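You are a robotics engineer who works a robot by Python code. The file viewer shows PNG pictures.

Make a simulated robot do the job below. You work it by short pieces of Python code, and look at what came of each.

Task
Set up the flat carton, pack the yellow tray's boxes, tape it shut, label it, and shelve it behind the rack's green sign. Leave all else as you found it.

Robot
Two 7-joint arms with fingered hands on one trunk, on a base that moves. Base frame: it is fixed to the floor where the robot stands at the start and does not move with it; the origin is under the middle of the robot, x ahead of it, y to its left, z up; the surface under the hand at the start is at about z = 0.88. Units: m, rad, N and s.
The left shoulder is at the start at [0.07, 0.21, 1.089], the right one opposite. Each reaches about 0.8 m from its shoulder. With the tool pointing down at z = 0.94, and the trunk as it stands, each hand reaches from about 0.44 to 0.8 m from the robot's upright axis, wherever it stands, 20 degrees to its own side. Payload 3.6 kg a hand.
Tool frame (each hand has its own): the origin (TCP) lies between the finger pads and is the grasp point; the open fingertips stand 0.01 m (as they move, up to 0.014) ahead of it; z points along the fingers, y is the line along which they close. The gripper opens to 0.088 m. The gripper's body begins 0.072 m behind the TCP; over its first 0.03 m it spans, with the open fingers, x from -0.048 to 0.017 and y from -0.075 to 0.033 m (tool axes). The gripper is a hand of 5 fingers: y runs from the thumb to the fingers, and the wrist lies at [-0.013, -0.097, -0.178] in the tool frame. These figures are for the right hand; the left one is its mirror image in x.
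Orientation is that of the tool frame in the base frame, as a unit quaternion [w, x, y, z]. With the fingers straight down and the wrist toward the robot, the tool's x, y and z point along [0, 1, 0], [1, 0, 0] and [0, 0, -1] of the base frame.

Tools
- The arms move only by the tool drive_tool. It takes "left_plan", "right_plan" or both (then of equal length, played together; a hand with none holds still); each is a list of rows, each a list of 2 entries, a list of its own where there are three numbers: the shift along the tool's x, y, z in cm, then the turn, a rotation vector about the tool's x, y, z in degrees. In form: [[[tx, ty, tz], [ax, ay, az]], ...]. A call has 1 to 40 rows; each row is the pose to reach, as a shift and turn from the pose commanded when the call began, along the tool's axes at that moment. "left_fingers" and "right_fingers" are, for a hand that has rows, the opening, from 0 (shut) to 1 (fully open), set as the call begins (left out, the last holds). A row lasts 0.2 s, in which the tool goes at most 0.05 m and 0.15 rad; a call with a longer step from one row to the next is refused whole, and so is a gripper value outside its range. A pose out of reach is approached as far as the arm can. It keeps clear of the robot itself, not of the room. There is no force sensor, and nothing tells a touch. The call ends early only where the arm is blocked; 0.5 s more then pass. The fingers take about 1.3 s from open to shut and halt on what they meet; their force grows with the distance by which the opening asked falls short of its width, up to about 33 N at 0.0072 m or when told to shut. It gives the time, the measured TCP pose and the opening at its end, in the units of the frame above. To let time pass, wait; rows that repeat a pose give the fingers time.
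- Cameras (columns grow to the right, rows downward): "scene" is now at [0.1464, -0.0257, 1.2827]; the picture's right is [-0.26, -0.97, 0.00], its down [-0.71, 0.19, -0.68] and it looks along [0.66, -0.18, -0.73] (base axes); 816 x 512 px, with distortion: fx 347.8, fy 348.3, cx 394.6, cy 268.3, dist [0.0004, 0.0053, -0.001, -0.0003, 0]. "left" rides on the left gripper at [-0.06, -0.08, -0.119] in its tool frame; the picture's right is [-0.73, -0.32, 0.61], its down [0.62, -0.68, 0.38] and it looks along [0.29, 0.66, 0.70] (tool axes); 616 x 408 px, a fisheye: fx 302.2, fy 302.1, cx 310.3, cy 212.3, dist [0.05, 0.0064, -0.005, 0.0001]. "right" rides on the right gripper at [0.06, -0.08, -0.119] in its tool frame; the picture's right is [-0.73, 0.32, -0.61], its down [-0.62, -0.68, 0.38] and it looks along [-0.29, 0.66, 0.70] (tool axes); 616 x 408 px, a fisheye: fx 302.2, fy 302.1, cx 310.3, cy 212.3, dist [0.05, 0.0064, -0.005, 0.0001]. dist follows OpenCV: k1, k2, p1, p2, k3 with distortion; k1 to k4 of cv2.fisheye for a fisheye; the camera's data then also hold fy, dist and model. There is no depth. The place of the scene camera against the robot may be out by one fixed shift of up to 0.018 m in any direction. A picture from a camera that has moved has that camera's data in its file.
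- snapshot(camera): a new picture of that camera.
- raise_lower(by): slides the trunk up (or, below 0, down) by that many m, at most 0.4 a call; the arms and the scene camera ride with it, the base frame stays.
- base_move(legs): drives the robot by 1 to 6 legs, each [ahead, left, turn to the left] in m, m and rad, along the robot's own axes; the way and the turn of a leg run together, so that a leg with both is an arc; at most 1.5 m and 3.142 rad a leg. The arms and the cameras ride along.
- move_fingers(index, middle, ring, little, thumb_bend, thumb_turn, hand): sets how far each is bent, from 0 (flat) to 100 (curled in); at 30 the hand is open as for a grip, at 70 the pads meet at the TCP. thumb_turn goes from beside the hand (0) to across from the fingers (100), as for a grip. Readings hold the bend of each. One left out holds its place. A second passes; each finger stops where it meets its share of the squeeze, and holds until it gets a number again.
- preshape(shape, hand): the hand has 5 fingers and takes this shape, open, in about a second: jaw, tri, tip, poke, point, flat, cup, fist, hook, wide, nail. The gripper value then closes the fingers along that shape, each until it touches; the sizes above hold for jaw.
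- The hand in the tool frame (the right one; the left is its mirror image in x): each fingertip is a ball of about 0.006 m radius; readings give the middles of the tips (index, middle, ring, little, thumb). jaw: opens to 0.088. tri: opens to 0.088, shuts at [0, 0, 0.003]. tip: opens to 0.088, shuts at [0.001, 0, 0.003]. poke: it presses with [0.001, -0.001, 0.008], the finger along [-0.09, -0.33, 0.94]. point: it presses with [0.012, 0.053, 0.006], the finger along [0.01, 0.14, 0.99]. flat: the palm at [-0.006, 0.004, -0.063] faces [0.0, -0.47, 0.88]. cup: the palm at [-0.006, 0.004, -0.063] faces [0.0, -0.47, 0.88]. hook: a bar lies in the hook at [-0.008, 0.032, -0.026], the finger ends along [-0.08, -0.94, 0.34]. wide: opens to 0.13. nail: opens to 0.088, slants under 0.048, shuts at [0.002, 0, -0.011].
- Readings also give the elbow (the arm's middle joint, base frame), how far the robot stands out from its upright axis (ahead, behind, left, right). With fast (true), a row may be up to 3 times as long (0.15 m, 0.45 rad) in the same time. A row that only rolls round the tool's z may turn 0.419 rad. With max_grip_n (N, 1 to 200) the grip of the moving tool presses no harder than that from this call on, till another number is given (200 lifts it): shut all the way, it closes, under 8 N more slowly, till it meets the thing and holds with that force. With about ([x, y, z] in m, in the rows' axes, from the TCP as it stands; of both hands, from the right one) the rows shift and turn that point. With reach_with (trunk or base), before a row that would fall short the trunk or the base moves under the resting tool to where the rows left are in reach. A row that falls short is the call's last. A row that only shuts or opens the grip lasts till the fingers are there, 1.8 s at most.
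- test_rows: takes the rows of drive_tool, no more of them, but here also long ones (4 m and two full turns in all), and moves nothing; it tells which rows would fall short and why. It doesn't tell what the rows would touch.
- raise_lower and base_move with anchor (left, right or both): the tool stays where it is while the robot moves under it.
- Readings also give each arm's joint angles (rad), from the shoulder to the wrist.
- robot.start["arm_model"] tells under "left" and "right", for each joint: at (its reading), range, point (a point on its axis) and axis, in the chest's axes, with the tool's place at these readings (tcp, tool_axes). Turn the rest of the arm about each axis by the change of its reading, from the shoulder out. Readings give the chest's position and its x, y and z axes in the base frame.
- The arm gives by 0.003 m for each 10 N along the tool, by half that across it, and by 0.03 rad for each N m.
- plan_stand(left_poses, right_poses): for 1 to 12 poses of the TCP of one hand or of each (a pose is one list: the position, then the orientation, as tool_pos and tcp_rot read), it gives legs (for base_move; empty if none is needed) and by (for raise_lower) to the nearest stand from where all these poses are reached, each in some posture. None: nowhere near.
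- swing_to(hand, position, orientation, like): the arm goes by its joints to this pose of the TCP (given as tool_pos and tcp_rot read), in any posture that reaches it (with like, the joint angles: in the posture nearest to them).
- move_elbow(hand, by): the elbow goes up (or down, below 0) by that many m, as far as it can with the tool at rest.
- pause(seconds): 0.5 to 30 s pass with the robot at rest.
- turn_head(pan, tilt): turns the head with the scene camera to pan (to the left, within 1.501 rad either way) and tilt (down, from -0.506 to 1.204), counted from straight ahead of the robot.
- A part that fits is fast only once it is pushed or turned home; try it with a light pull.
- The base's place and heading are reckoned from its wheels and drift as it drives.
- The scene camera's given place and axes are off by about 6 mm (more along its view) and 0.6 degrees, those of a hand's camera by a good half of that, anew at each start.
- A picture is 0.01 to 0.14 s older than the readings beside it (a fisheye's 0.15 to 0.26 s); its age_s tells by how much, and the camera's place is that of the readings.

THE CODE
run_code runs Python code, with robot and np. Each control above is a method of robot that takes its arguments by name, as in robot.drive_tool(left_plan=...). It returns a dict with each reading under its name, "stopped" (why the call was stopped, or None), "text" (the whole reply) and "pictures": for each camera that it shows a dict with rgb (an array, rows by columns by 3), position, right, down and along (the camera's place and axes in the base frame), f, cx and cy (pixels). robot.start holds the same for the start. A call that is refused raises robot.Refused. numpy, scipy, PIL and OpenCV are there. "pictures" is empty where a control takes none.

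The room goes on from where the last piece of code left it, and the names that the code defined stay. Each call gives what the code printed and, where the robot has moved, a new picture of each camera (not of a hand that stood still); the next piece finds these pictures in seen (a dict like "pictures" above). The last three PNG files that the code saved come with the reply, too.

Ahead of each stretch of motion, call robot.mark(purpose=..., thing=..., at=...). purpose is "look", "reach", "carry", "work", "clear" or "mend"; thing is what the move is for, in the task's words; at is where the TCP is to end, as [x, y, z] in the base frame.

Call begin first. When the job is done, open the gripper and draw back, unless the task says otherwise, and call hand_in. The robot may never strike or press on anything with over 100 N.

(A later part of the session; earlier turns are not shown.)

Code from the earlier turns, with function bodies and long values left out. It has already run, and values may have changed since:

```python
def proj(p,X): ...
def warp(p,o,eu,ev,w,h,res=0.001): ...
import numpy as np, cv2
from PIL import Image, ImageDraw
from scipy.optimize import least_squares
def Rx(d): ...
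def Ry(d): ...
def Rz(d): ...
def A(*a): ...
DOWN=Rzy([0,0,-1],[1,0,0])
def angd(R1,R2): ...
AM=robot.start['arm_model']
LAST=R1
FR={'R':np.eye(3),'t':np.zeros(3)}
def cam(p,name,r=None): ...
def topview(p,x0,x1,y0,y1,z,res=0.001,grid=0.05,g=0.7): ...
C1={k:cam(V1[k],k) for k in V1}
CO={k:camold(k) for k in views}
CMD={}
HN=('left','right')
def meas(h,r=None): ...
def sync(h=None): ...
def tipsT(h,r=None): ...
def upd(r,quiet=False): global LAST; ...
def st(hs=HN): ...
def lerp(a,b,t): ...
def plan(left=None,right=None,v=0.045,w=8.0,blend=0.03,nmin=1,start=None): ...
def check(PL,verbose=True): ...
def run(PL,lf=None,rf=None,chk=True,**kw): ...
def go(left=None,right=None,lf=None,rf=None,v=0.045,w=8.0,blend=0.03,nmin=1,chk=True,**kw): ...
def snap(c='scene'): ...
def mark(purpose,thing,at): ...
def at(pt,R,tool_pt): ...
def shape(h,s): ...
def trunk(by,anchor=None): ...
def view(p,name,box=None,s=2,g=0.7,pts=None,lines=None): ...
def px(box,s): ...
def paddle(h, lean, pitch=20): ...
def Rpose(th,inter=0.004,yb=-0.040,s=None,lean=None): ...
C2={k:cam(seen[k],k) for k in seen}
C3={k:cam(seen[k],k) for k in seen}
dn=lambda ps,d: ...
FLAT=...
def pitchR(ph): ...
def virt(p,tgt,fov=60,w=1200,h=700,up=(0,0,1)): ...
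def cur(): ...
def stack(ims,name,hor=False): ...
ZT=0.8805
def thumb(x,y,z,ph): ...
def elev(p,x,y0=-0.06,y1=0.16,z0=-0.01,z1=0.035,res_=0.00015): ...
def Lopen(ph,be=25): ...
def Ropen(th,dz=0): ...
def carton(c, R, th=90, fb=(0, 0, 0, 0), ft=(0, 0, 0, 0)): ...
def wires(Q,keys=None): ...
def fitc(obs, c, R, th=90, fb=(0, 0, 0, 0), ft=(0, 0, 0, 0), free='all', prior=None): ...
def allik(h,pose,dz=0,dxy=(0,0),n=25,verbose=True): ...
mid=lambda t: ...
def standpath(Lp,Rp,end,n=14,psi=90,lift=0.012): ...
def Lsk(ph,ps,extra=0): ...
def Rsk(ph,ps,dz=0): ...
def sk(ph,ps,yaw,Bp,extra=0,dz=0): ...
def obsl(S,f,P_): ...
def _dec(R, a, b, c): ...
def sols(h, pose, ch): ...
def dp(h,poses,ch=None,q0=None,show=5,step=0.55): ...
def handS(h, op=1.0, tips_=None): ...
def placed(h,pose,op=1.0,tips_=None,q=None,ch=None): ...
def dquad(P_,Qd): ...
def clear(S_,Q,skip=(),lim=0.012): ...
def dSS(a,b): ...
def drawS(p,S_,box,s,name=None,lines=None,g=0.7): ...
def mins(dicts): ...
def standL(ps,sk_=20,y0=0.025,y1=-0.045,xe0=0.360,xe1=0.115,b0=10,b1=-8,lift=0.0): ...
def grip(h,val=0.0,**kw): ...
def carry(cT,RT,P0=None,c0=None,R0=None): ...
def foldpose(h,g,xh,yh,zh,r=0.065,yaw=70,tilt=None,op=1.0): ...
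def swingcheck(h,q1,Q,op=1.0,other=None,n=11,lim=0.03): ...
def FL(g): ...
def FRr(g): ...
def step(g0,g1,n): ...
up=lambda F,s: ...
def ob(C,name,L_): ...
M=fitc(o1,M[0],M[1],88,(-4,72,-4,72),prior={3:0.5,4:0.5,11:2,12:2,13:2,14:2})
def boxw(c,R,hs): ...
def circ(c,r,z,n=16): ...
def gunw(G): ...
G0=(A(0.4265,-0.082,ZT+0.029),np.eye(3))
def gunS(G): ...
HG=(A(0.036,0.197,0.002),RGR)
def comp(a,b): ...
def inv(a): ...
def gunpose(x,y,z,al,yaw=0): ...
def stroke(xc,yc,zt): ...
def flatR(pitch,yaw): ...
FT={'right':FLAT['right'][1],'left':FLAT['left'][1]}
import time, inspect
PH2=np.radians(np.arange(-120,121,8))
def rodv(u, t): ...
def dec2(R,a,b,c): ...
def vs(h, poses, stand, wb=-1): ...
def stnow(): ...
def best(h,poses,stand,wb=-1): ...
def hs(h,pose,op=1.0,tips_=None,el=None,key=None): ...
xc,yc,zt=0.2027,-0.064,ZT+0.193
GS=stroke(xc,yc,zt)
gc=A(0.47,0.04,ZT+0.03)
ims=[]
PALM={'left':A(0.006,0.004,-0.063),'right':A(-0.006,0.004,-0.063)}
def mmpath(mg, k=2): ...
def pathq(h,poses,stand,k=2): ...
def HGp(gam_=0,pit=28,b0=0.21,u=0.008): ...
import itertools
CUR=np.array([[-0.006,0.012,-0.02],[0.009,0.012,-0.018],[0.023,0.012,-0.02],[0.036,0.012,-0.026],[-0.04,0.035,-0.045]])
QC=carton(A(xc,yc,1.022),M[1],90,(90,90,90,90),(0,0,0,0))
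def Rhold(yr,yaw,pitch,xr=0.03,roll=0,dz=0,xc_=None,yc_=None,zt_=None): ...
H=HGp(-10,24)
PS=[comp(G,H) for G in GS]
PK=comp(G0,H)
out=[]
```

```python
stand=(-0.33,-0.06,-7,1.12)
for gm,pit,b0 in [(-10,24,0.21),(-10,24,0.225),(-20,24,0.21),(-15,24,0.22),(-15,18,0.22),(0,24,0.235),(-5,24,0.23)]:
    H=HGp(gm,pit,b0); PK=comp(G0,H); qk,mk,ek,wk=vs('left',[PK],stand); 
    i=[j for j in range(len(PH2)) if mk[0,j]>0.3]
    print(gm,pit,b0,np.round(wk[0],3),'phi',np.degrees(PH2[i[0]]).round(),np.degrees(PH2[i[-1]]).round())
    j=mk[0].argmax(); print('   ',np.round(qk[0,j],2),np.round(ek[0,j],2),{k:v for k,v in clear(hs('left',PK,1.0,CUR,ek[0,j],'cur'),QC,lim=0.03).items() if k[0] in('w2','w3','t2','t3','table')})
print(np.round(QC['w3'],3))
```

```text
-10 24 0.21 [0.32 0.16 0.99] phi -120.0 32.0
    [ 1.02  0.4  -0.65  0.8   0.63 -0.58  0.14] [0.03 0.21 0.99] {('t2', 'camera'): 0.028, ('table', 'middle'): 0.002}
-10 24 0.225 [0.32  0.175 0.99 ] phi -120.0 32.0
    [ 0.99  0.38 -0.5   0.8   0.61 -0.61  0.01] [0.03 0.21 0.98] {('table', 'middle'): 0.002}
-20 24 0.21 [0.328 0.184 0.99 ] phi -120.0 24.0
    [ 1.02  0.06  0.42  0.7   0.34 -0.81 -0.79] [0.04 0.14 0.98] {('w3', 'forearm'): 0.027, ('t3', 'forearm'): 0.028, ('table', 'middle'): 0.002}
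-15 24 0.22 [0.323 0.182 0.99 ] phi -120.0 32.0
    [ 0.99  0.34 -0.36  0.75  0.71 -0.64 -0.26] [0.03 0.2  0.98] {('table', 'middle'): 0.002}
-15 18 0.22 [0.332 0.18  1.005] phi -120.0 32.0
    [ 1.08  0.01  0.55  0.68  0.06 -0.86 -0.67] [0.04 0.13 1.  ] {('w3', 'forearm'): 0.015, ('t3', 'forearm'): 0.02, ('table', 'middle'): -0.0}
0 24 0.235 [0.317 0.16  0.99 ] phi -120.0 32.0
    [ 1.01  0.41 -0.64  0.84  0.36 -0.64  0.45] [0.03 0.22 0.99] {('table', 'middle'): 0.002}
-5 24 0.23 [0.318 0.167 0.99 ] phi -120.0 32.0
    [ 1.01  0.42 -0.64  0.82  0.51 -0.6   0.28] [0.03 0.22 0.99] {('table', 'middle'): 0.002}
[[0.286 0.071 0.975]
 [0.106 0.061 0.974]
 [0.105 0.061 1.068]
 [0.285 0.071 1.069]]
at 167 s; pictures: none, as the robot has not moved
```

```python
CY=3.0   # carton yaw
def CP(x,y,z): return A(xc,yc,zt)+Rz(CY)@A(x,y,z)
def CPose(p,R): return (CP(*p),Rz(CY)@R)
def Rflat(x,y,z,pitch,yaw=25,roll=0): return at(CP(x,y,z),Rz(CY+yaw)@Ry(pitch)@Rx(roll)@pitchR(62),FT['right'])
def nearfold(g,r=0.07,y=0.005,off=0.0075):
    a=np.radians(g); return Rflat(-0.09+r*np.sin(a)-off*np.cos(a),y,-0.0015+r*np.cos(a)+off*np.sin(a),np.interp(g,[0,60,90],[14,18,10]))
WIDE={'left':np.array([[-0.005,0.071,-0.012],[0.009,0.073,-0.011],[0.023,0.072,-0.015],[0.036,0.064,-0.028],[0,-0.072,-0.012]])}
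Lup=CPose((0.028,0,0.056),Rz(-90)@DOWN); Ldn=CPose((0.028,0,-0.017),Rz(-90)@DOWN)
Rpre=nearfold(0,off=0.03)
PL=plan(left=[dn(CMD['left'],-0.025) ,Lup],right=[(CMD['right'][0]+A(-0.01,-0.03,0.1),CMD['right'][1]),(A(0.06,-0.17,1.21),lerp(CMD['right'],Rpre,0.7)[1]),Rpre],blend=0.05)
Q0=carton(*M)
print(len(PL['left']),np.round(dn(CMD['left'],-0.025)[0],3))
for h in HN:
    q=dp(h,PL[h],q0=LAST[h+'_joint angles'],show=3); print(mins([clear(placed(h,p_),Q0) for p_ in PL[h]]))
print(min(dSS(placed('left',a),placed('right',b)) for a,b in zip(PL['left'],PL['right'])))
check(PL)
# fold
for g_ in (0,30,45,60,75,90):
    Q=carton(M[0],M[1],M[2],(g_,97,-4,97),M[4]); SL=placed('left',Ldn,tips_=WIDE['left']); SR=placed('right',nearfold(g_),tips_=FLAT['right'])
    print(g_,clear(SL,Q),clear(SR,Q),dSS(SL,SR))
dp('right',[nearfold(g_) for g_ in range(0,91,10)],show=3); dp('left',[Lup,Ldn],show=2);
```

```text
11 [0.158 0.027 1.08 ]
left min margin 0.26 max step 0.14 cost 0.6
   0 [ 0.94  0.49 -0.97  1.33  1.56 -1.07 -0.8 ] 0.34 [-0.08  0.33  1.24]
   5 [ 1.14  0.32 -1.21  1.14  1.63 -1.03 -0.81] 0.38 [-0.04  0.28  1.28]
   10 [ 1.34 -0.03 -1.32  0.58  1.79 -1.15 -1.06] 0.26 [-0.02  0.18  1.33]
{('b3', 'index'): (-0.007, 1), ('b3', 'middle'): (-0.006, 1), ('b3', 'ring'): (-0.005, 1), ('b3', 'little'): (0.002, 2), ('w3', 'thumb'): (0.004, 2), ('b3', 'thumb'): (0.003, 3)}
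right min margin 0.06 max step 0.32 cost 5.6
   0 [ 1.25  0.69 -1.35  1.05  2.16 -1.18 -1.32] 0.23 [-0.08 -0.38  1.32]
   5 [ 0.7   1.04 -0.62  2.04  1.46 -1.04 -0.24] 0.38 [-0.2  -0.46  1.28]
   10 [ 0.1   0.7  -0.59  2.45  0.28 -1.2   0.49] 0.06 [-0.28 -0.39  1.16]
{}
(0.117, 'index', 'ring')
11 rows: every row is in reach
0 {('b1', 'index'): -0.001, ('b1', 'middle'): -0.003, ('b1', 'ring'): 0.001, ('b3', 'thumb'): -0.002} {('b0', 'middle'): -0.001, ('b0', 'ring'): -0.003, ('b0', 'little'): 0.008} (0.085, 'camera', 'middle')
30 {('b1', 'index'): -0.001, ('b1', 'middle'): -0.003, ('b1', 'ring'): 0.001, ('b3', 'thumb'): -0.002} {('b0', 'middle'): -0.001, ('b0', 'ring'): -0.001} (0.064, 'palm', 'ring')
45 {('b1', 'index'): -0.001, ('b1', 'middle'): -0.003, ('b1', 'ring'): 0.001, ('b3', 'thumb'): -0.002} {('b0', 'middle'): -0.0, ('b0', 'ring'): -0.0} (0.047, 'palm', 'ring')
60 {('b1', 'index'): -0.001, ('b1', 'middle'): -0.003, ('b1', 'ring'): 0.001, ('b3', 'thumb'): -0.002} {('b0', 'index'): 0.009, ('b0', 'middle'): -0.0, ('b0', 'ring'): 0.001} (0.034, 'palm', 'ring')
75 {('b1', 'index'): -0.001, ('b1', 'middle'): -0.003, ('b1', 'ring'): 0.001, ('b3', 'thumb'): -0.002} {('b0', 'index'): 0.004, ('b0', 'middle'): -0.0, ('b0', 'ring'): 0.002, ('b0', 'little'): 0.012} (0.03, 'index', 'ring')
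90 {('b1', 'index'): -0.001, ('b1', 'middle'): -0.003, ('b1', 'ring'): 0.001, ('b3', 'thumb'): -0.002} {('w0', 'thumb'): 0.008, ('b0', 'index'): -0.001, ('b0', 'middle'): -0.0, ('b0', 'ring'): 0.002, ('b0', 'little'): 0.008, ('b0', 'thumb'): 0.008} (0.035, 'index', 'ring')
right min margin 0.13 max step 0.1 cost 0.7
   0 [ 0.31  0.8  -0.78  2.38  0.31 -1.14  0.65] 0.13 [-0.23 -0.41  1.19]
   4 [ 0.47  0.75 -0.83  2.2   0.43 -1.12  0.6 ] 0.29 [-0.2  -0.4   1.19]
   9 [ 0.39  0.7  -0.87  1.97  0.26 -0.8   0.59] 0.54 [-0.21 -0.39  1.17]
left too far at [1]
at 169 s; pictures: scene
```

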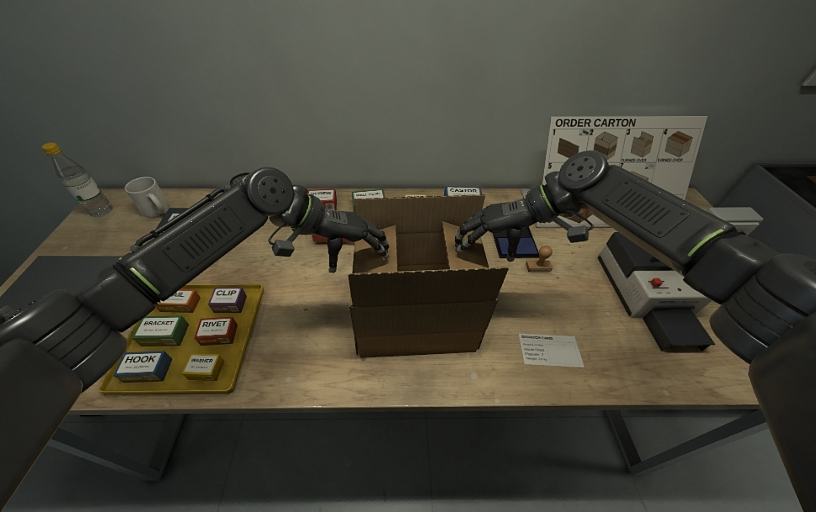

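```python
def Lfar(g,r=0.06,y=0.085,yaw=-20,tilt=0,tip=A(0.009,0.05,0.003)):
    a=np.radians(g); return at(CP(0.09-r*np.sin(a)+0.0075*np.cos(a),y,-0.0015+r*np.cos(a)+0.0075*np.sin(a)),Rz(CY+yaw)@Ry(-tilt)@DOWN,tip)
LF=[Lup,Ldn,dn(Lfar(-10),A(0.01,0,0.05)),Lfar(-10),Lfar(45),Lfar(90)]
RF=[nearfold(0,off=0.02),nearfold(30),nearfold(60),nearfold(90)]
RH=[Rflat(0.025,0.015,0.006,7),Rflat(-0.05,0.0,0.006,12)]
H=HGp(-10,24,0.215); PS=[comp(G,H) for G in GS]; PK=[comp(G0,H),dn(comp(G0,H),A(0,0.05,0.2))]
out=[]
for bx,by,yw in itertools.product([-0.39,-0.37,-0.35,-0.33,-0.31],[-0.12,-0.08,-0.04,0],[-25,-20,-15,-10,-5,0]):
    f=max((min(best('left',LF,(bx,by,yw,z))[1].min(),best('right',RF+RH,(bx,by,yw,z))[1].min()),z) for z in(1.39,1.33,1.27))
    g_=max((min(pathq('left',PS,(bx,by,yw,z))[0],best('left',PK,(bx,by,yw,z))[1].min(),best('right',RH,(bx,by,yw,z))[1].min()),z) for z in(1.1,1.16,1.22,1.27))
    out.append((round(min(f[0],g_[0]),2),(bx,by,yw),np.round(f,2).tolist(),np.round(g_,2).tolist()))
out.sort(key=lambda x:-x[0])
for o in out[:20]: print(str(o).replace('np.float64',''))
s_=out[0][1]+(out[0][2][1],); print(best('left',LF,s_)[1],best('right',RF+RH,s_)[1])
```

```text
((0.45), (-0.39, -0.04, -25), [0.45, 1.39], [0.53, 1.1])
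((0.4), (-0.39, 0, -25), [0.4, 1.39], [0.55, 1.1])
((0.38), (-0.37, -0.12, -20), [0.38, 1.39], [0.38, 1.1])
((0.38), (-0.37, -0.04, -25), [0.38, 1.39], [0.5, 1.1])
((0.37), (-0.39, -0.08, -25), [0.37, 1.39], [0.42, 1.1])
((0.36), (-0.37, -0.08, -25), [0.36, 1.39], [0.46, 1.1])
((0.36), (-0.37, -0.08, -20), [0.36, 1.39], [0.5, 1.1])
((0.35), (-0.39, 0, -20), [0.35, 1.39], [0.35, 1.1])
((0.34), (-0.37, 0, -25), [0.34, 1.39], [0.47, 1.1])
((0.34), (-0.35, -0.12, -20), [0.34, 1.39], [0.46, 1.1])
((0.31), (-0.37, -0.04, -20), [0.31, 1.39], [0.45, 1.1])
((0.3), (-0.39, -0.04, -20), [0.38, 1.39], [0.3, 1.1])
((0.3), (-0.37, -0.12, -25), [0.3, 1.39], [0.34, 1.16])
((0.3), (-0.35, -0.08, -20), [0.3, 1.39], [0.42, 1.1])
((0.3), (-0.35, -0.04, -25), [0.3, 1.39], [0.42, 1.1])
((0.29), (-0.37, -0.08, -15), [0.3, 1.39], [0.29, 1.1])
((0.29), (-0.35, -0.12, -25), [0.29, 1.39], [0.37, 1.1])
((0.29), (-0.35, -0.12, -15), [0.29, 1.39], [0.42, 1.1])
((0.29), (-0.35, -0.08, -25), [0.29, 1.39], [0.44, 1.1])
((0.28), (-0.37, 0, -20), [0.28, 1.39], [0.42, 1.1])
[0.5876 0.6869 0.4522 0.523  0.4561 0.4516] [0.4494 0.6089 0.5894 0.5704 0.4654 0.6165]
at 169 s; pictures: none, as the robot has not moved
```

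```python
for stand in [(-0.38,-0.05,-23,1.1),(-0.38,-0.05,-23,1.16),(-0.37,-0.06,-20,1.12)]:
    m,q,mg,el,w=pathq('left',PS,stand); print(stand,round(m,2))
    for hp in [Rflat(0.025,0.015,0.006,7),Rflat(0.025,0.015,0.006,7,15),Rflat(0.025,0.0,0.006,7,15)]:
        qr,mr,er,wr=best('right',[hp],stand); SR=hs('right',hp,1.0,FLAT['right'],er[0],'flat')
        print('  R',np.round(qr[0],2),np.round(mr,2),np.round(er[0],2),[dSS(hs('left',PS[k],1.0,CUR,el[k],'cur'),SR) for k in (0,1,3,5,7)])
    hp=RH[1]; qr,mr,er,wr=best('right',[hp],stand); SR=hs('right',hp,1.0,FLAT['right'],er[0],'flat')
    print('  R2',[dSS(np.vstack([hs('left',PS[k],1.0,CUR,el[k],'cur'),gunS(GS[k])]),SR) for k in (7,9,11,13,15)])
print(np.round(np.c_[q,el,w,mg],2))
print(mins([clear(hs('left',PS[k],1.0,CUR,el[k],'cur'),QC,lim=0.06) for k in range(len(PS))]))
```

```text
(-0.38, -0.05, -23, 1.1) 0.56
  R [ 1.75  0.17 -1.57  1.68  1.01 -0.82  0.92] [0.57] [-0.13 -0.41  1.16] [(0.047, 'camera', 'palm'), (0.048, 'camera', 'palm'), (0.084, 'camera', 'wrist'), (0.094, 'camera', 'wrist'), (0.101, 'camera', 'thumb')]
  R [ 1.87  0.08 -1.67  1.7   0.91 -0.92  1.26] [0.48] [-0.13 -0.38  1.19] [(0.053, 'camera', 'palm'), (0.051, 'camera', 'palm'), (0.089, 'camera', 'wrist'), (0.095, 'camera', 'wrist'), (0.097, 'camera', 'palm')]
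  R [ 1.97  0.11 -1.78  1.72  0.95 -0.82  1.33] [0.51] [-0.14 -0.39  1.22] [(0.051, 'camera', 'palm'), (0.05, 'camera', 'palm'), (0.089, 'camera', 'wrist'), (0.097, 'camera', 'wrist'), (0.102, 'camera', 'thumb')]
  R2 [(0.029, 'gun', 'little'), (0.018, 'gun', 'middle'), (0.075, 'gun', 'index'), (0.127, 'gun', 'index'), (0.137, 'gun', 'index')]
(-0.38, -0.05, -23, 1.16) 0.48
  R [ 1.58  0.17 -1.57  1.7   0.82 -0.82  0.95] [0.57] [-0.13 -0.41  1.16] [(0.047, 'camera', 'palm'), (0.048, 'camera', 'palm'), (0.084, 'camera', 'wrist'), (0.094, 'camera', 'wrist'), (0.101, 'camera', 'thumb')]
  R [ 1.79  0.07 -1.77  1.72  0.74 -0.89  1.39] [0.47] [-0.12 -0.38  1.22] [(0.053, 'camera', 'palm'), (0.051, 'camera', 'palm'), (0.089, 'camera', 'wrist'), (0.095, 'camera', 'wrist'), (0.097, 'camera', 'palm')]
  R [ 1.79  0.11 -1.78  1.74  0.74 -0.87  1.38] [0.51] [-0.12 -0.39  1.22] [(0.051, 'camera', 'palm'), (0.05, 'camera', 'palm'), (0.089, 'camera', 'wrist'), (0.097, 'camera', 'wrist'), (0.102, 'camera', 'thumb')]
  R2 [(0.029, 'gun', 'little'), (0.018, 'gun', 'middle'), (0.075, 'gun', 'index'), (0.127, 'gun', 'index'), (0.137, 'gun', 'index')]
(-0.37, -0.06, -20, 1.12) 0.52
  R [ 1.81  0.22 -1.69  1.77  0.92 -0.79  1.11] [0.62] [-0.11 -0.42  1.19] [(0.047, 'camera', 'palm'), (0.048, 'camera', 'palm'), (0.084, 'camera', 'wrist'), (0.094, 'camera', 'wrist'), (0.101, 'camera', 'thumb')]
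  R [ 1.92  0.11 -1.78  1.79  0.85 -0.92  1.43] [0.5] [-0.11 -0.39  1.22] [(0.053, 'camera', 'palm'), (0.051, 'camera', 'palm'), (0.089, 'camera', 'wrist'), (0.095, 'camera', 'wrist'), (0.097, 'camera', 'palm')]
  R [ 2.03  0.13 -1.89  1.81  0.87 -0.82  1.51] [0.53] [-0.12 -0.39  1.25] [(0.051, 'camera', 'palm'), (0.05, 'camera', 'palm'), (0.089, 'camera', 'wrist'), (0.097, 'camera', 'wrist'), (0.102, 'camera', 'thumb')]
  R2 [(0.029, 'gun', 'little'), (0.018, 'gun', 'middle'), (0.075, 'gun', 'index'), (0.127, 'gun', 'index'), (0.137, 'gun', 'index')]
[[ 1.79  0.6  -1.41  1.66  0.97 -0.55 -0.85  0.06  0.17  1.18  0.12 -0.11  1.27  0.85]
 [ 1.79  0.65 -1.4   1.7   0.99 -0.55 -0.87  0.06  0.18  1.18  0.12 -0.09  1.27  0.81]
 [ 1.84  0.65 -1.4   1.67  1.07 -0.55 -0.91  0.06  0.18  1.19  0.12 -0.09  1.29  0.84]
 [ 1.88  0.64 -1.4   1.64  1.14 -0.55 -0.94  0.05  0.18  1.21  0.12 -0.08  1.31  0.86]
 [ 1.9   0.67 -1.39  1.65  1.15 -0.53 -0.93  0.05  0.19  1.21  0.12 -0.07  1.32  0.86]
 [ 1.76  0.7  -1.21  1.69  1.13 -0.6  -1.    0.06  0.2   1.18  0.12 -0.05  1.31  0.81]
 [ 1.55  0.8  -0.95  1.81  1.12 -0.61 -1.06  0.05  0.23  1.13  0.12 -0.    1.3   0.71]
 [ 1.2   0.77 -0.49  1.89  1.16 -0.73 -1.23  0.05  0.23  1.06  0.12  0.05  1.28  0.62]
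 [ 0.94  0.65 -0.09  1.96  1.23 -0.85 -1.41  0.03  0.22  1.    0.12  0.11  1.26  0.56]
 [ 0.78  0.72  0.08  1.98  1.41 -0.77 -1.5   0.01  0.25  0.98  0.12  0.16  1.23  0.54]
 [ 0.64  0.68  0.33  1.96  1.6  -0.8  -1.65 -0.02  0.25  0.95  0.12  0.22  1.21  0.55]
 [ 0.54  0.64  0.54  1.9   1.79 -0.85 -1.78 -0.03  0.25  0.93  0.12  0.27  1.18  0.57]
 [ 0.42  0.7   0.65  1.81  2.04 -0.83 -1.92 -0.06  0.28  0.93  0.12  0.33  1.15  0.58]
 [ 0.36  0.72  0.68  1.78  2.12 -0.84 -1.99 -0.07  0.28  0.92  0.12  0.34  1.14  0.57]
 [ 0.27  0.72  0.68  1.78  2.23 -0.82 -2.1  -0.08  0.29  0.92  0.12  0.34  1.12  0.6 ]
 [ 0.27  0.64  0.71  1.78  2.19 -0.89 -2.13 -0.09  0.27  0.9   0.12  0.34  1.09  0.53]
 [ 0.3   0.78  0.61  1.83  2.08 -0.88 -2.05 -0.08  0.3   0.93  0.12  0.32  1.14  0.54]
 [ 0.37  0.94  0.46  1.86  2.   -0.85 -1.98 -0.07  0.33  0.97  0.12  0.29  1.19  0.56]]
{('table', 'forearm'): (-0.001, 11)}
at 169 s; pictures: none, as the robot has not moved
```

```python
import cv2
SREF=snap('scene')
def basego(x,y,yaw,anchor=None):
    c=stnow(); d=Rz(-c[2])@A(x-c[0],y-c[1],0); t=np.radians(yaw-c[2]); d=Rz(-np.degrees(t)/2)@d*(1 if abs(t)<1e-6 else (t/2)/np.sin(t/2))
    r=upd(robot.base_move(legs=[[float(d[0]),float(d[1]),float(t)]],**({'anchor':anchor} if anchor else {})))
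    for h in HN:
        if anchor not in(h,'both'): sync(h)
    print('stand',np.round(stnow(),3)); return r
Rmid=dn(Rpre,A(0,-0.06,0.02))
PL=plan(right=[(CMD['right'][0]+A(-0.01,-0.03,0.1),CMD['right'][1]),(A(0.06,-0.2,1.21),lerp(CMD['right'],Rpre,0.7)[1]),Rmid],blend=0.05)
print(mins([clear(placed('right',p_),Q0) for p_ in PL['right']]))
mark('reach','near long flap of the carton',Rmid[0])
run(PL); st()
basego(-0.38,-0.05,-23,'both'); st()
upd(robot.turn_head(pan=0.40,tilt=0.85)); S=snap('scene'); view(S,'a.png',None,1.6,lines=wires(Q0,'wb'));
```

```text
{}
left p [0.1847 0.0514 1.1048] err mm [ 1.7 -0.6 -0.2] deg [ 0.1 -0.1 -0.1] w 0.0857 bend [31.0, 30.0, 30.0, 32.0, 30.0, 97.0] 
   q [0.979, 0.504, -1.005, 1.323, 1.604, -1.065, -0.808] elbow [-0.073  0.339  1.254]
right p [ 0.005  -0.1562  1.1254] err mm [-0.6 -0.5 -0.2] deg [-0.2  0.2  0.3] w 0.0816 bend [30.0, 30.0, 30.0, 32.0, 34.0, 97.0] 
   q [0.972, 1.285, -1.484, 2.503, 0.3, -0.853, 1.098] elbow [-0.231 -0.494  1.332]
chest [-0.3864  0.0037  1.3977] t 174.4
stand [ -0.38   -0.05  -23.228   1.398]
left p [0.1857 0.0501 1.1059] err mm [ 2.7 -2.   0.9] deg [-0.2  0.  -0.3] w 0.0857 bend [31.0, 30.0, 30.0, 32.0, 30.0, 97.0] 
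   q [0.511, 1.271, -0.723, 1.712, 1.932, -0.824, -0.895] elbow [-0.057  0.351  1.316]
right p [ 0.005  -0.1587  1.1264] err mm [-0.6 -2.9  0.8] deg [-0.3  0.  -0.4] w 0.0816 bend [30.0, 30.0, 30.0, 32.0, 34.0, 97.0] 
   q [1.068, 0.579, -1.524, 2.229, 0.435, -1.014, 0.906] elbow [-0.239 -0.495  1.27 ]
chest [-0.3798 -0.0499  1.3981] t 178.4
at 180 s; pictures: scene, right, a.png
```

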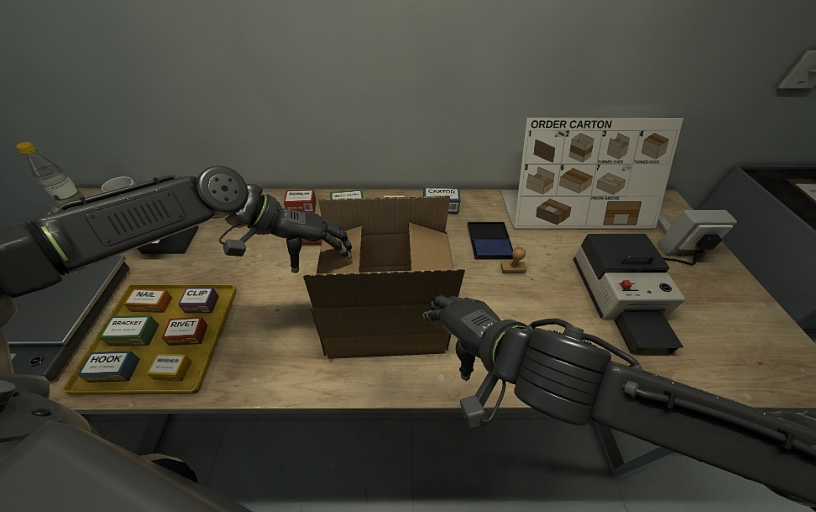

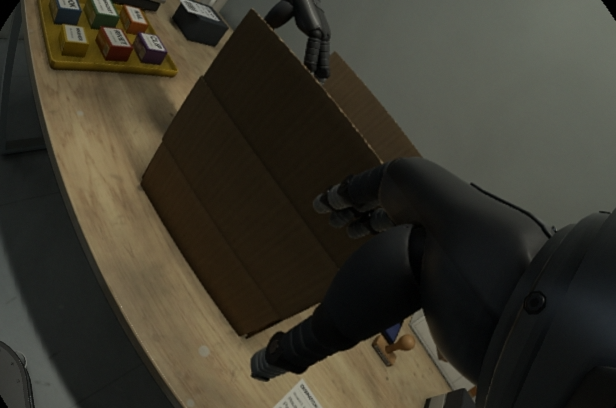

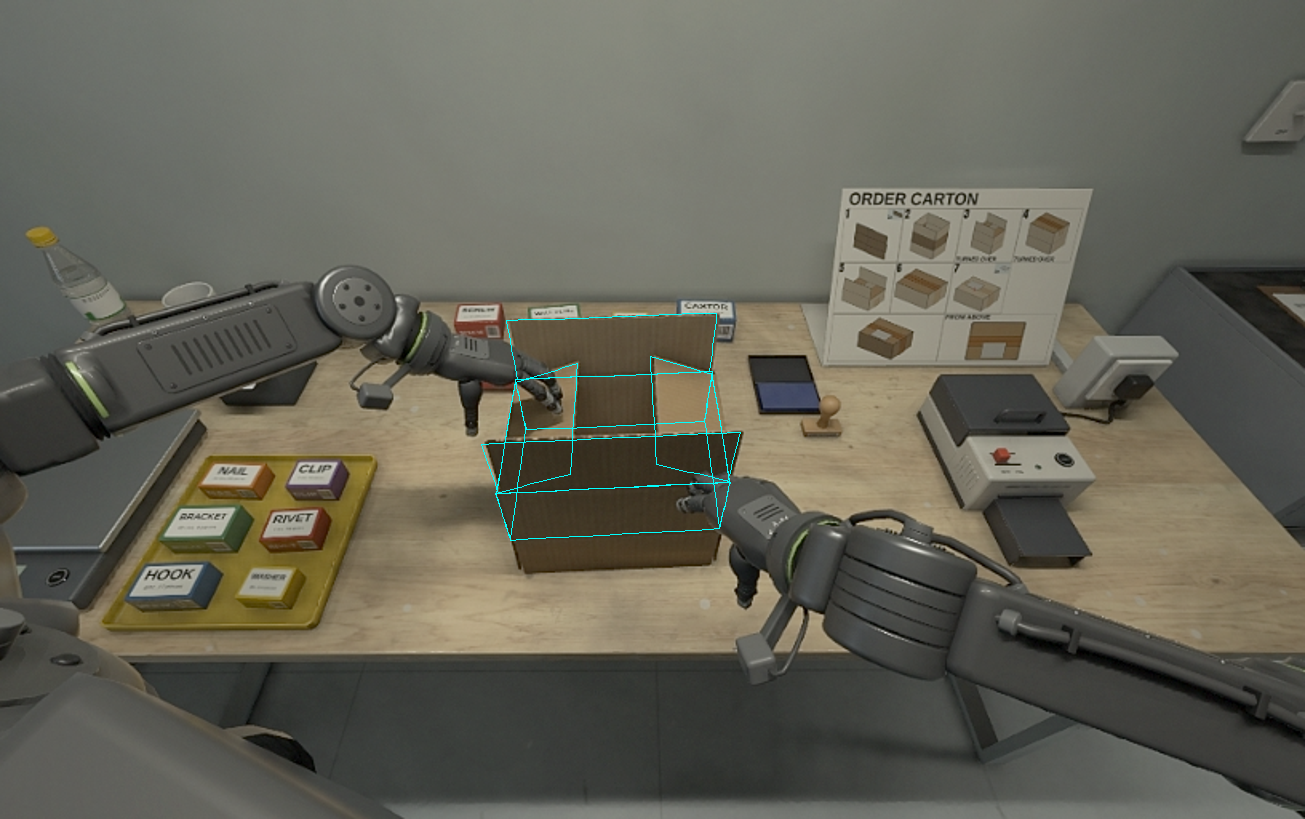

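```python
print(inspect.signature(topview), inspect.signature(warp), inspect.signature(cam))
src='''
def tv(p,x0,x1,y0,y1,z,res):
    X,Y=np.meshgrid(np.arange(x1,x0,-res),np.arange(y1,y0,-res),indexing='ij'); uv=proj(p,np.c_[X.ravel(),Y.ravel(),np.full(X.size,z)]).astype(np.float32).reshape(*X.shape,2)
    return cv2.remap(p['rgb'],uv[...,0],uv[...,1],cv2.INTER_CUBIC)
def reloc(p,refs,apply=False,x0=-0.02,x1=0.75,y0=-0.9,y1=0.9,res=0.002,srch=14,hw=18):
    hp=lambda im:(lambda g_:(g_-cv2.GaussianBlur(g_,(0,0),6)))(cv2.GaussianBlur(np.log(im.astype(np.float32).mean(2)+8),(0,0),0.8))
    b=hp(tv(p,x0-0.06,x1,y0,y1,ZT,res)); Pn=[];Pr=[]
    for rf in refs:
        a=hp(tv(rf,x0-0.06,x1,y0,y1,ZT,res)); m=hw+srch
        for i in range(m,a.shape[0]-m,14):
            for j in range(m,a.shape[1]-m,14):
                T_=a[i-hw:i+hw,j-hw:j+hw]
                if T_.std()<0.004: continue
                r=cv2.matchTemplate(b[i-m:i+m,j-m:j+m],T_,cv2.TM_CCOEFF_NORMED); _,v,_,(cj,ci)=cv2.minMaxLoc(r)
                if v<0.7 or min(ci,cj)<2 or max(ci,cj)>2*srch-2: continue
                if min(2*v-r[ci-2,cj]-r[ci+2,cj],2*v-r[ci,cj-2]-r[ci,cj+2])<0.06: continue
                sp=lambda l,c,r_:0.5*(l-r_)/(l-2*c+r_); di=ci-srch+sp(*r[ci-1:ci+2,cj]); dj=cj-srch+sp(*r[ci,cj-1:cj+2])
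                Pr.append([x1-i*res,y1-j*res]); Pn.append([x1-(i+di)*res,y1-(j+dj)*res])
    Pn=np.array(Pn);Pr=np.array(Pr); f=lambda x:(Pn@Rz(x[2])[:2,:2].T+x[:2]-Pr)
    x=np.r_[np.median(Pr-Pn,0),0]
    for sc in(0.004,0.002,0.001): x=least_squares(lambda x:f(x).ravel(),x,loss='cauchy',f_scale=sc).x
    e=np.linalg.norm(f(x),axis=1); ok=e<0.002
    print('reloc n',len(e),'inl',ok.sum(),'d mm',np.round(x[:2]*1000,1),'deg',round(x[2],2),'rms',round(np.sqrt((e[ok]**2).mean())*1000,2),'span',np.round(Pr[ok].min(0),2),np.round(Pr[ok].max(0),2))
    if apply: shiftFR(x)
    return x
def shiftFR(x):
    R=Rz(x[2]); d=A(x[0],x[1],0); FR['R']=FR['R']@R.T; FR['t']=FR['t']-FR['R']@d
    for h in CMD: CMD[h]=(R@CMD[h][0]+d,R@CMD[h][1])
'''
open('reloc.py','w').write(src); exec(src)
x=reloc(S,[SREF]); x=reloc(S,[C1['scene']]); x=reloc(SREF,[C1['scene']])
```

```text
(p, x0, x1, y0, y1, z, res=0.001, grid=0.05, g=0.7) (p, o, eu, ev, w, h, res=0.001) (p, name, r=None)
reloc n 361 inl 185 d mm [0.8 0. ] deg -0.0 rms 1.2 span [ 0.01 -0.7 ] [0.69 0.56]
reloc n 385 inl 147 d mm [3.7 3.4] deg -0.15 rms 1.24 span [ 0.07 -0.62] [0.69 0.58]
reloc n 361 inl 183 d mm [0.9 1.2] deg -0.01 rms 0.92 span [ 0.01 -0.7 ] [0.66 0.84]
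at 180 s; pictures: none, as the robot has not moved
```

```python
PL=plan(left=[dn(CMD['left'],A(0,-0.005,0.035)),Lup],right=[Rpre],blend=0.03)
for h in HN:
    q=dp(h,PL[h],q0=LAST[h+'_joint angles'],show=0); print(mins([clear(placed(h,p_),Q0) for p_ in PL[h]]))
mark('reach','short flaps of the carton',Lup[0])
run(PL); shape('left','wide'); shape('right','flat'); st()
print(np.round(LAST['left_fingertips'],4)); print(np.round((tipsT('left')-A(xc,yc,zt))@Rz(CY),4))
print(np.round((tipsT('right')-A(xc,yc,zt))@Rz(CY),4))
```

```text
left min margin 0.29 max step 0.2 cost 0.9
{}
right min margin 0.3 max step 0.05 cost 0.3
{}
left p [ 0.2322 -0.0667  1.1307] err mm [ 1.6 -4.2  1.2] deg [-0.4 -0.  -0.5] w 0.1298 bend [13.0, 15.0, 12.0, 0.0, 0.0, 100.0] 
   q [0.944, 0.82, -0.876, 1.438, 1.552, -1.204, -0.735] elbow [0.021 0.232 1.282]
right p [ 0.0049 -0.1014  1.1066] err mm [-0.8 -5.6  1. ] deg [-0.3  0.  -0.4] w 0.0001 bend [1.0, 2.0, 2.0, 6.0, 33.0, 17.0] 
   q [0.988, 0.386, -1.55, 2.149, 0.311, -1.115, 0.958] elbow [-0.208 -0.451  1.235]
chest [-0.3798 -0.05    1.3977] t 185.8
[[-0.0056  0.0701 -0.0115]
 [ 0.0089  0.0714 -0.0112]
 [ 0.0234  0.0703 -0.0148]
 [ 0.0392  0.0663 -0.0334]
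 [-0.0001 -0.0718 -0.0128]]
[[ 0.0231 -0.0742  0.0691]
 [ 0.0376 -0.0756  0.0689]
 [ 0.0521 -0.0746  0.0725]
 [ 0.0679 -0.0707  0.091 ]
 [ 0.0299  0.0677  0.0695]]
[[-0.1375  0.0121  0.0698]
 [-0.1223 -0.0009  0.0682]
 [-0.1223 -0.0207  0.0692]
 [-0.1327 -0.0451  0.0747]
 [-0.1865  0.0246  0.0787]]
at 186 s; pictures: scene, right, left
```

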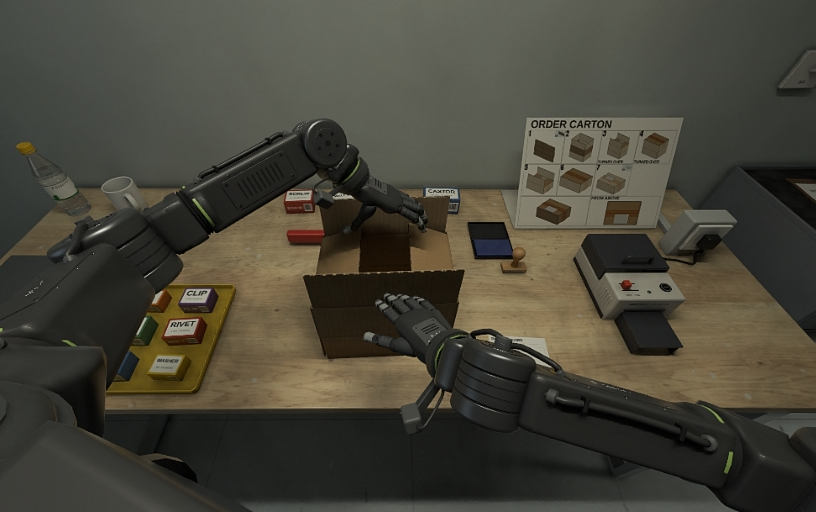

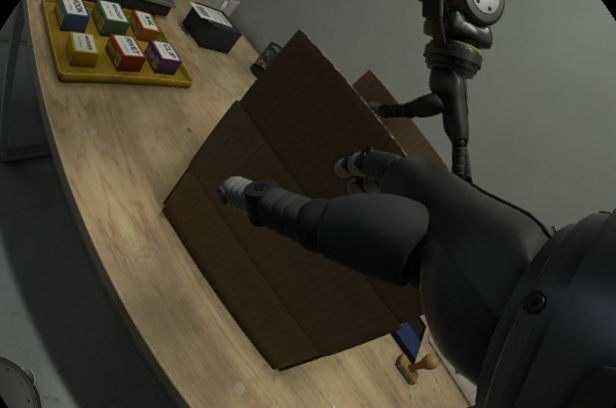

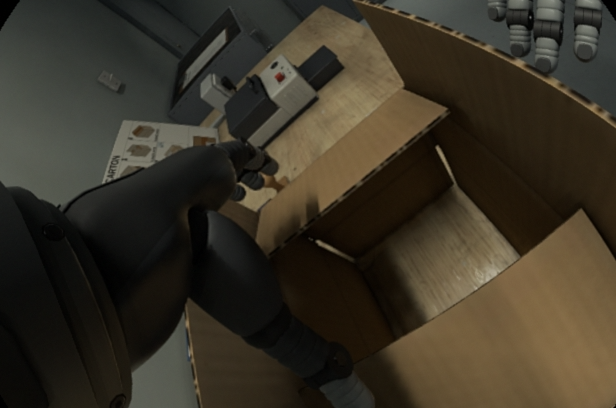

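```python
sync()
def basego(x,y,yaw,anchor=None):
    c=stnow(); d=Rz(-c[2])@A(x-c[0],y-c[1],0); t=np.radians(yaw-c[2]); d=Rz(-np.degrees(t)/2)@d*(1 if abs(t)<1e-6 else (t/2)/np.sin(t/2))
    old={h:meas(h) for h in HN}
    r=upd(robot.base_move(legs=[[float(d[0]),float(d[1]),float(t)]],**({'anchor':anchor} if anchor else {})))
    for h in HN:
        if anchor not in(h,'both'): sync(h)
        else: n=meas(h); CMD[h]=(CMD[h][0]+n[0]-old[h][0],n[1]@old[h][1].T@CMD[h][1])
    print('stand',np.round(stnow(),3)); return r
def rel(P_): return np.round((np.array(P_)-A(xc,yc,zt))@Rz(CY),4)
mark('work','short flaps of the carton',Ldn[0])
go(left=[Ldn],right=[nearfold(0,off=0.015)],v=0.03); st(['left']); print(rel(tipsT('left')))
S=snap('left'); view(S,'a.png',None,1.6)
mark('work','near long flap of the carton',nearfold(90)[0])
go(right=[nearfold(g_) for g_ in (0,15,30,45,60,75,90)],v=0.025,blend=0.01); st(); print(rel(tipsT('right')),rel(tipsT('left')))
```

```text
left p [ 0.2303 -0.0628  1.0573] err mm [-0.4 -0.3  0.8] deg [0.3 0.2 0.3] w 0.1297 bend [13.0, 14.0, 12.0, 0.0, 0.0, 100.0] 
   q [0.831, 0.778, -0.888, 1.349, 1.517, -1.091, -0.829] elbow [0.012 0.228 1.256]
chest [-0.38   -0.0501  1.3977] t 187.1
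[[ 0.0224 -0.0704 -0.005 ]
 [ 0.0374 -0.0727 -0.0044]
 [ 0.0514 -0.0705 -0.0018]
 [ 0.0672 -0.0665  0.0168]
 [ 0.0271  0.0715 -0.0031]]
left p [ 0.228  -0.0618  1.058 ] err mm [-2.7  0.8  1.5] deg [0.4 0.  0.3] w 0.1299 bend [13.0, 15.0, 12.0, 0.0, 0.0, 100.0] 
   q [0.85, 0.787, -0.925, 1.346, 1.538, -1.073, -0.831] elbow [0.015 0.227 1.259]
right p [ 0.1065 -0.0861  1.0369] err mm [-1.4  3.1 -0.6] deg [ 0.3 -0.6  0.3] w 0.0001 bend [1.0, 0.0, 1.0, 0.0, 70.0, 0.0] 
   q [0.932, 0.218, -1.553, 1.621, 0.248, -0.71, 0.88] elbow [-0.19  -0.402  1.215]
chest [-0.3821 -0.0507  1.3996] t 189.1
[[-0.0386  0.0203  0.0058]
 [-0.0207  0.0103  0.0086]
 [-0.0215 -0.0123  0.0091]
 [-0.0319 -0.037   0.0132]
 [-0.0819  0.0277  0.0173]] [[ 0.0202 -0.0693 -0.0044]
 [ 0.0359 -0.0699 -0.0047]
 [ 0.0492 -0.0694 -0.0012]
 [ 0.065  -0.0654  0.0175]
 [ 0.0249  0.0726 -0.0022]]
at 189 s; pictures: scene, right, left, a.png
```

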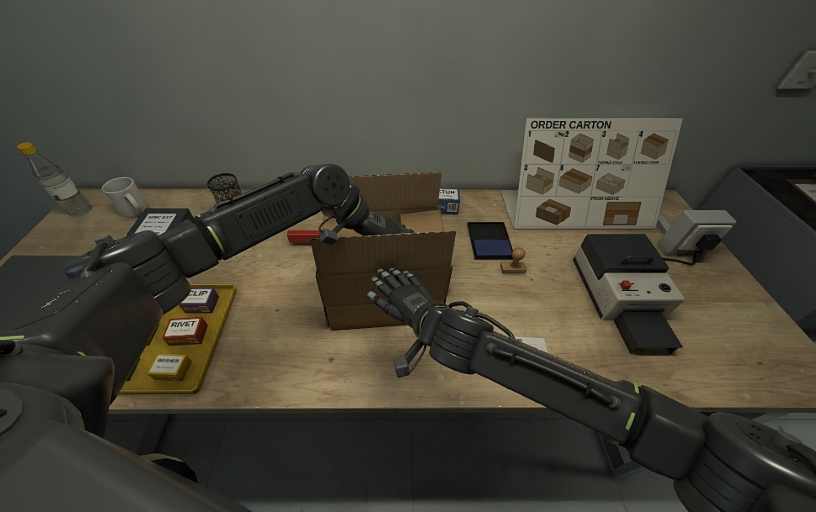

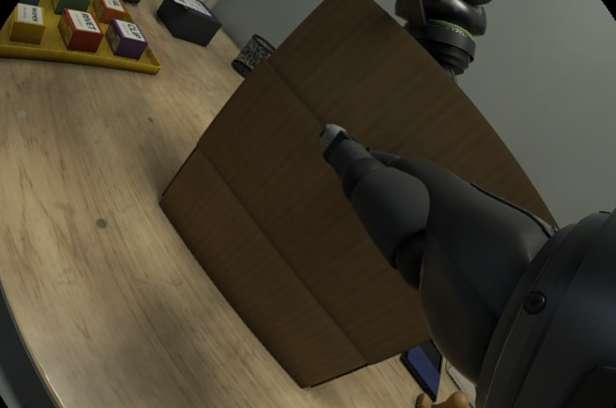

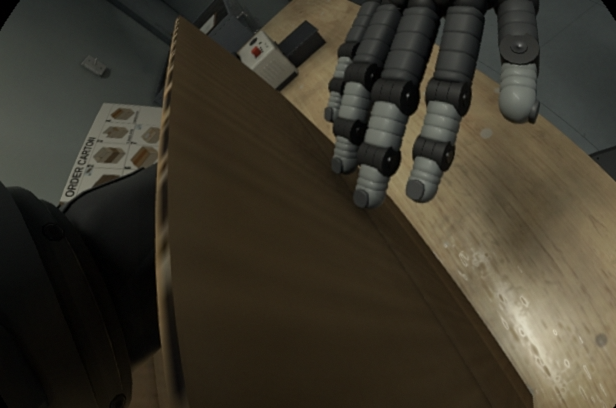

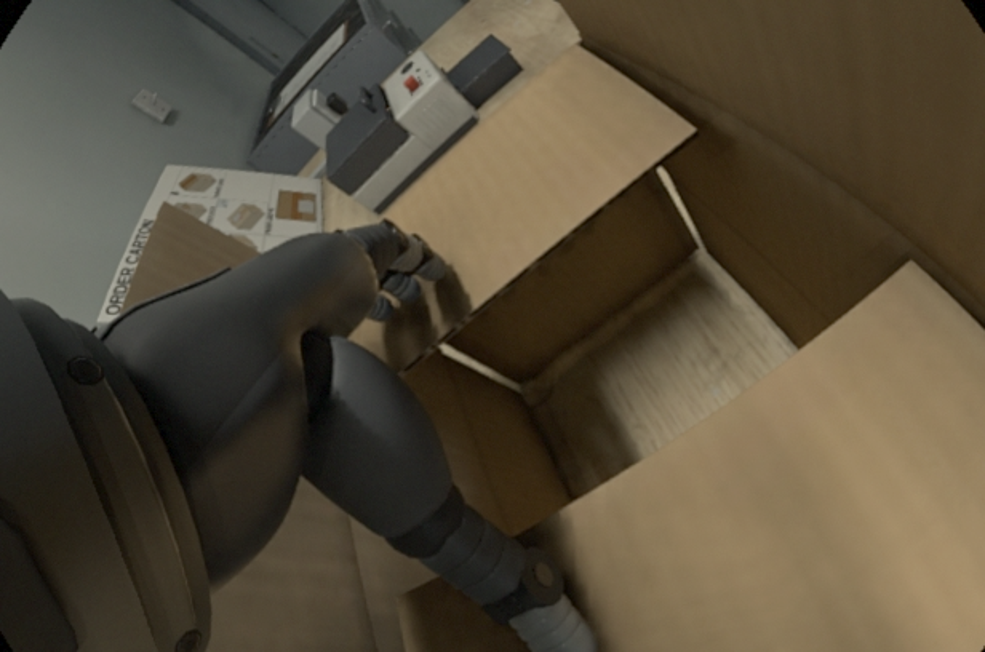

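```python
C5={c:snap(c) for c in('scene','left','right')}
Mg=(M[0]+A(0.078,0.005,0),M[1],88,(5,95,-4,95),(0,0,0,0)); Qg=carton(*Mg)
box=(280,150,480,350); view(C5['scene'],'a.png',box,6,0.55)
stack([view(C5['right'],None,None,1.5,0.55,lines=wires(Qg,['w0','b0','t0'])),view(C5['scene'],None,box,3.06,0.55,lines=wires(Qg))],'b.png',True)
```

```text
at 189 s; pictures: a.png, b.png
```

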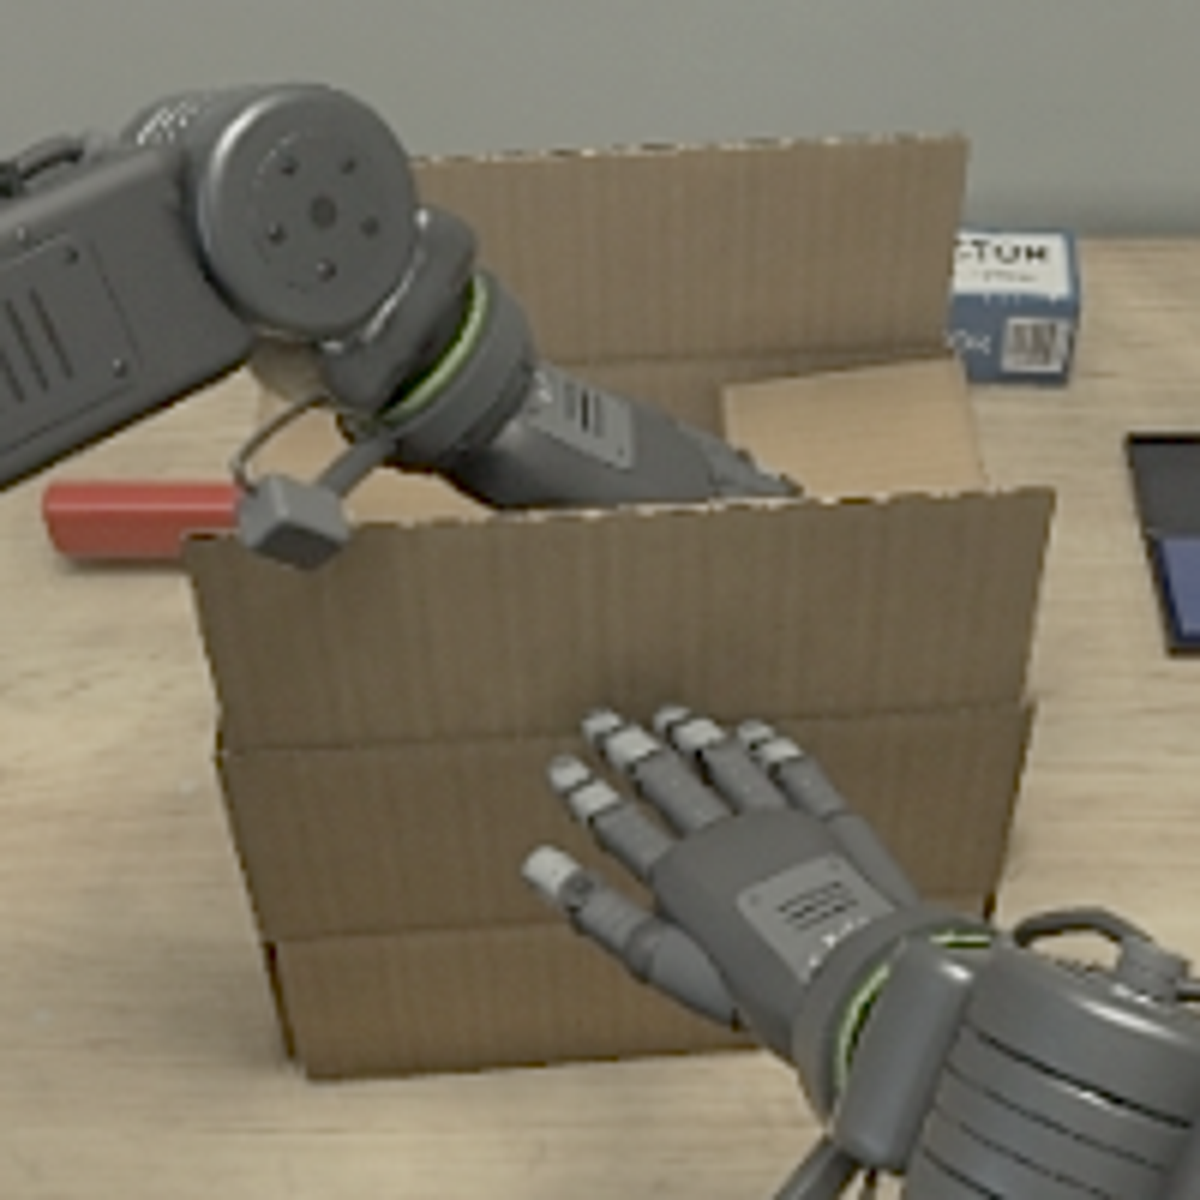

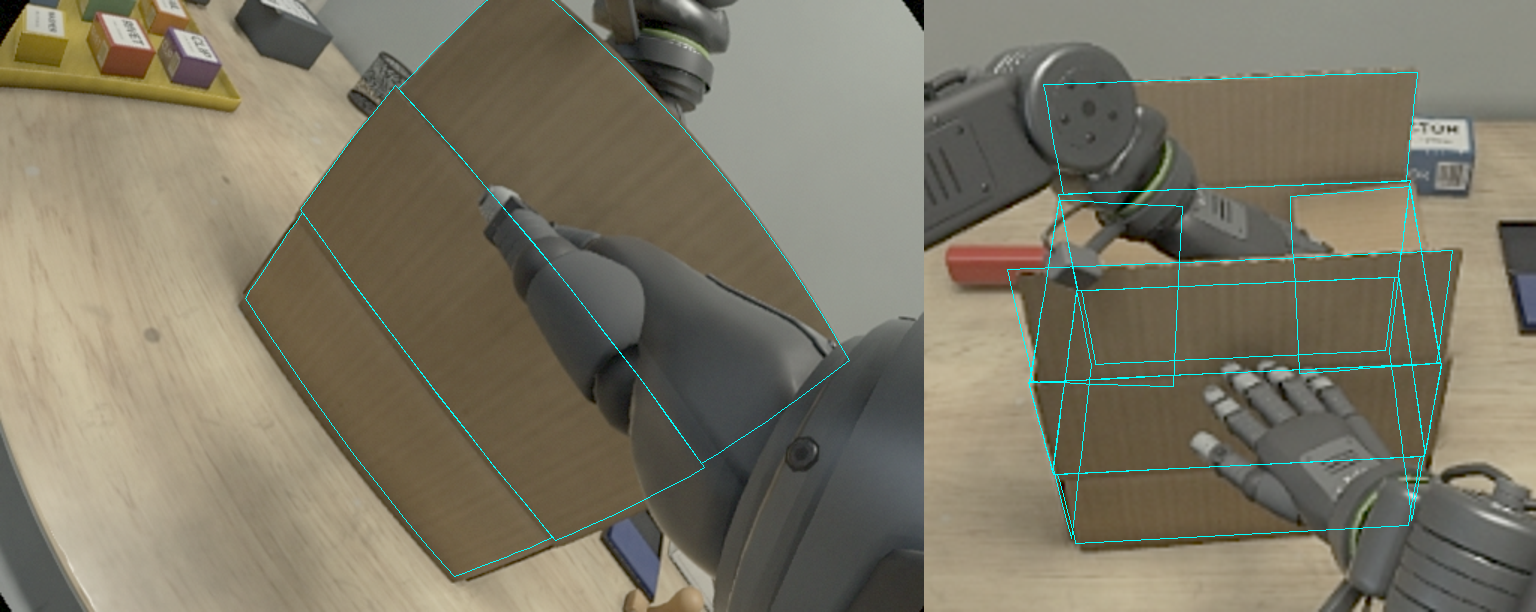

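```python
f=px(box,6); s5=C5['scene']; fr_=lambda a,b:(a/1.5-.5,b/1.5-.5)
obs=[(s5,'b0',3,f(183,538)),(s5,'b0',2,f(1056,490)),(s5,'b0',0,f(228,756)),(s5,'b0',1,f(1025,706)),(s5,'t0',3,f(308,1080)),(s5,'t0',0,f(278,942)),(s5,'b2',0,f(950,345)),(s5,'b2',3,f(968,135)),(s5,'b1',1,f(958,358)),(s5,'b1',2,f(720,386)),
(C5['right'],'t0',3,fr_(243,302)),(C5['right'],'t0',2,fr_(457,583)),(C5['right'],'b0',0,fr_(402,87))]
M2=fitc(obs,*Mg,prior={12:1,13:1,14:1,10:1})
print(np.round(M2[1],3)); Q=carton(*M2); print({k:np.round(Q[k],3).tolist() for k in('b0','t0','b1')})
print(clear(placed('left',meas('left'),tips_=LAST['left_fingertips']),Q),clear(placed('right',meas('right'),tips_=LAST['right_fingertips']),Q))
```

```text
c [ 0.2776 -0.0618  1.026 ] rot [ 0.4 -0.6  1.2] th 88.4 fb [ 5. 96. -4. 95.] ft [-2.  0.  0.  0.] res [-0.5 -0.3  0.5  0.1  0.1  0.2 -0.2  0.7 -0.2 -0.3 -0.7 -0.8 -0.3  0.6  0.6 -0.2 -0.3  0.2 -0.  -0.  -0.9 -0.   1.  -0.2  0.1  0.5]
[[ 0.078  0.997 -0.018]
 [-0.997  0.078 -0.002]
 [-0.001  0.018  1.   ]]
{'b0': [[0.177, 0.06, 1.074], [0.197, -0.193, 1.074], [0.203, -0.193, 1.164], [0.183, 0.061, 1.164]], 't0': [[0.179, 0.06, 0.975], [0.198, -0.193, 0.974], [0.196, -0.193, 0.884], [0.177, 0.06, 0.885]], 'b1': [[0.2, -0.196, 1.071], [0.374, -0.187, 1.074], [0.369, -0.098, 1.065], [0.196, -0.106, 1.062]]}
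{('b0', 'camera'): 0.011, ('b1', 'index'): -0.004, ('b1', 'middle'): -0.004, ('b1', 'ring'): -0.001, ('b3', 'thumb'): -0.004} {('w0', 'middle'): 0.001, ('w0', 'ring'): 0.003, ('b0', 'middle'): -0.003, ('b0', 'ring'): -0.001, ('b0', 'little'): 0.01}
at 189 s; pictures: none, as the robot has not moved
```

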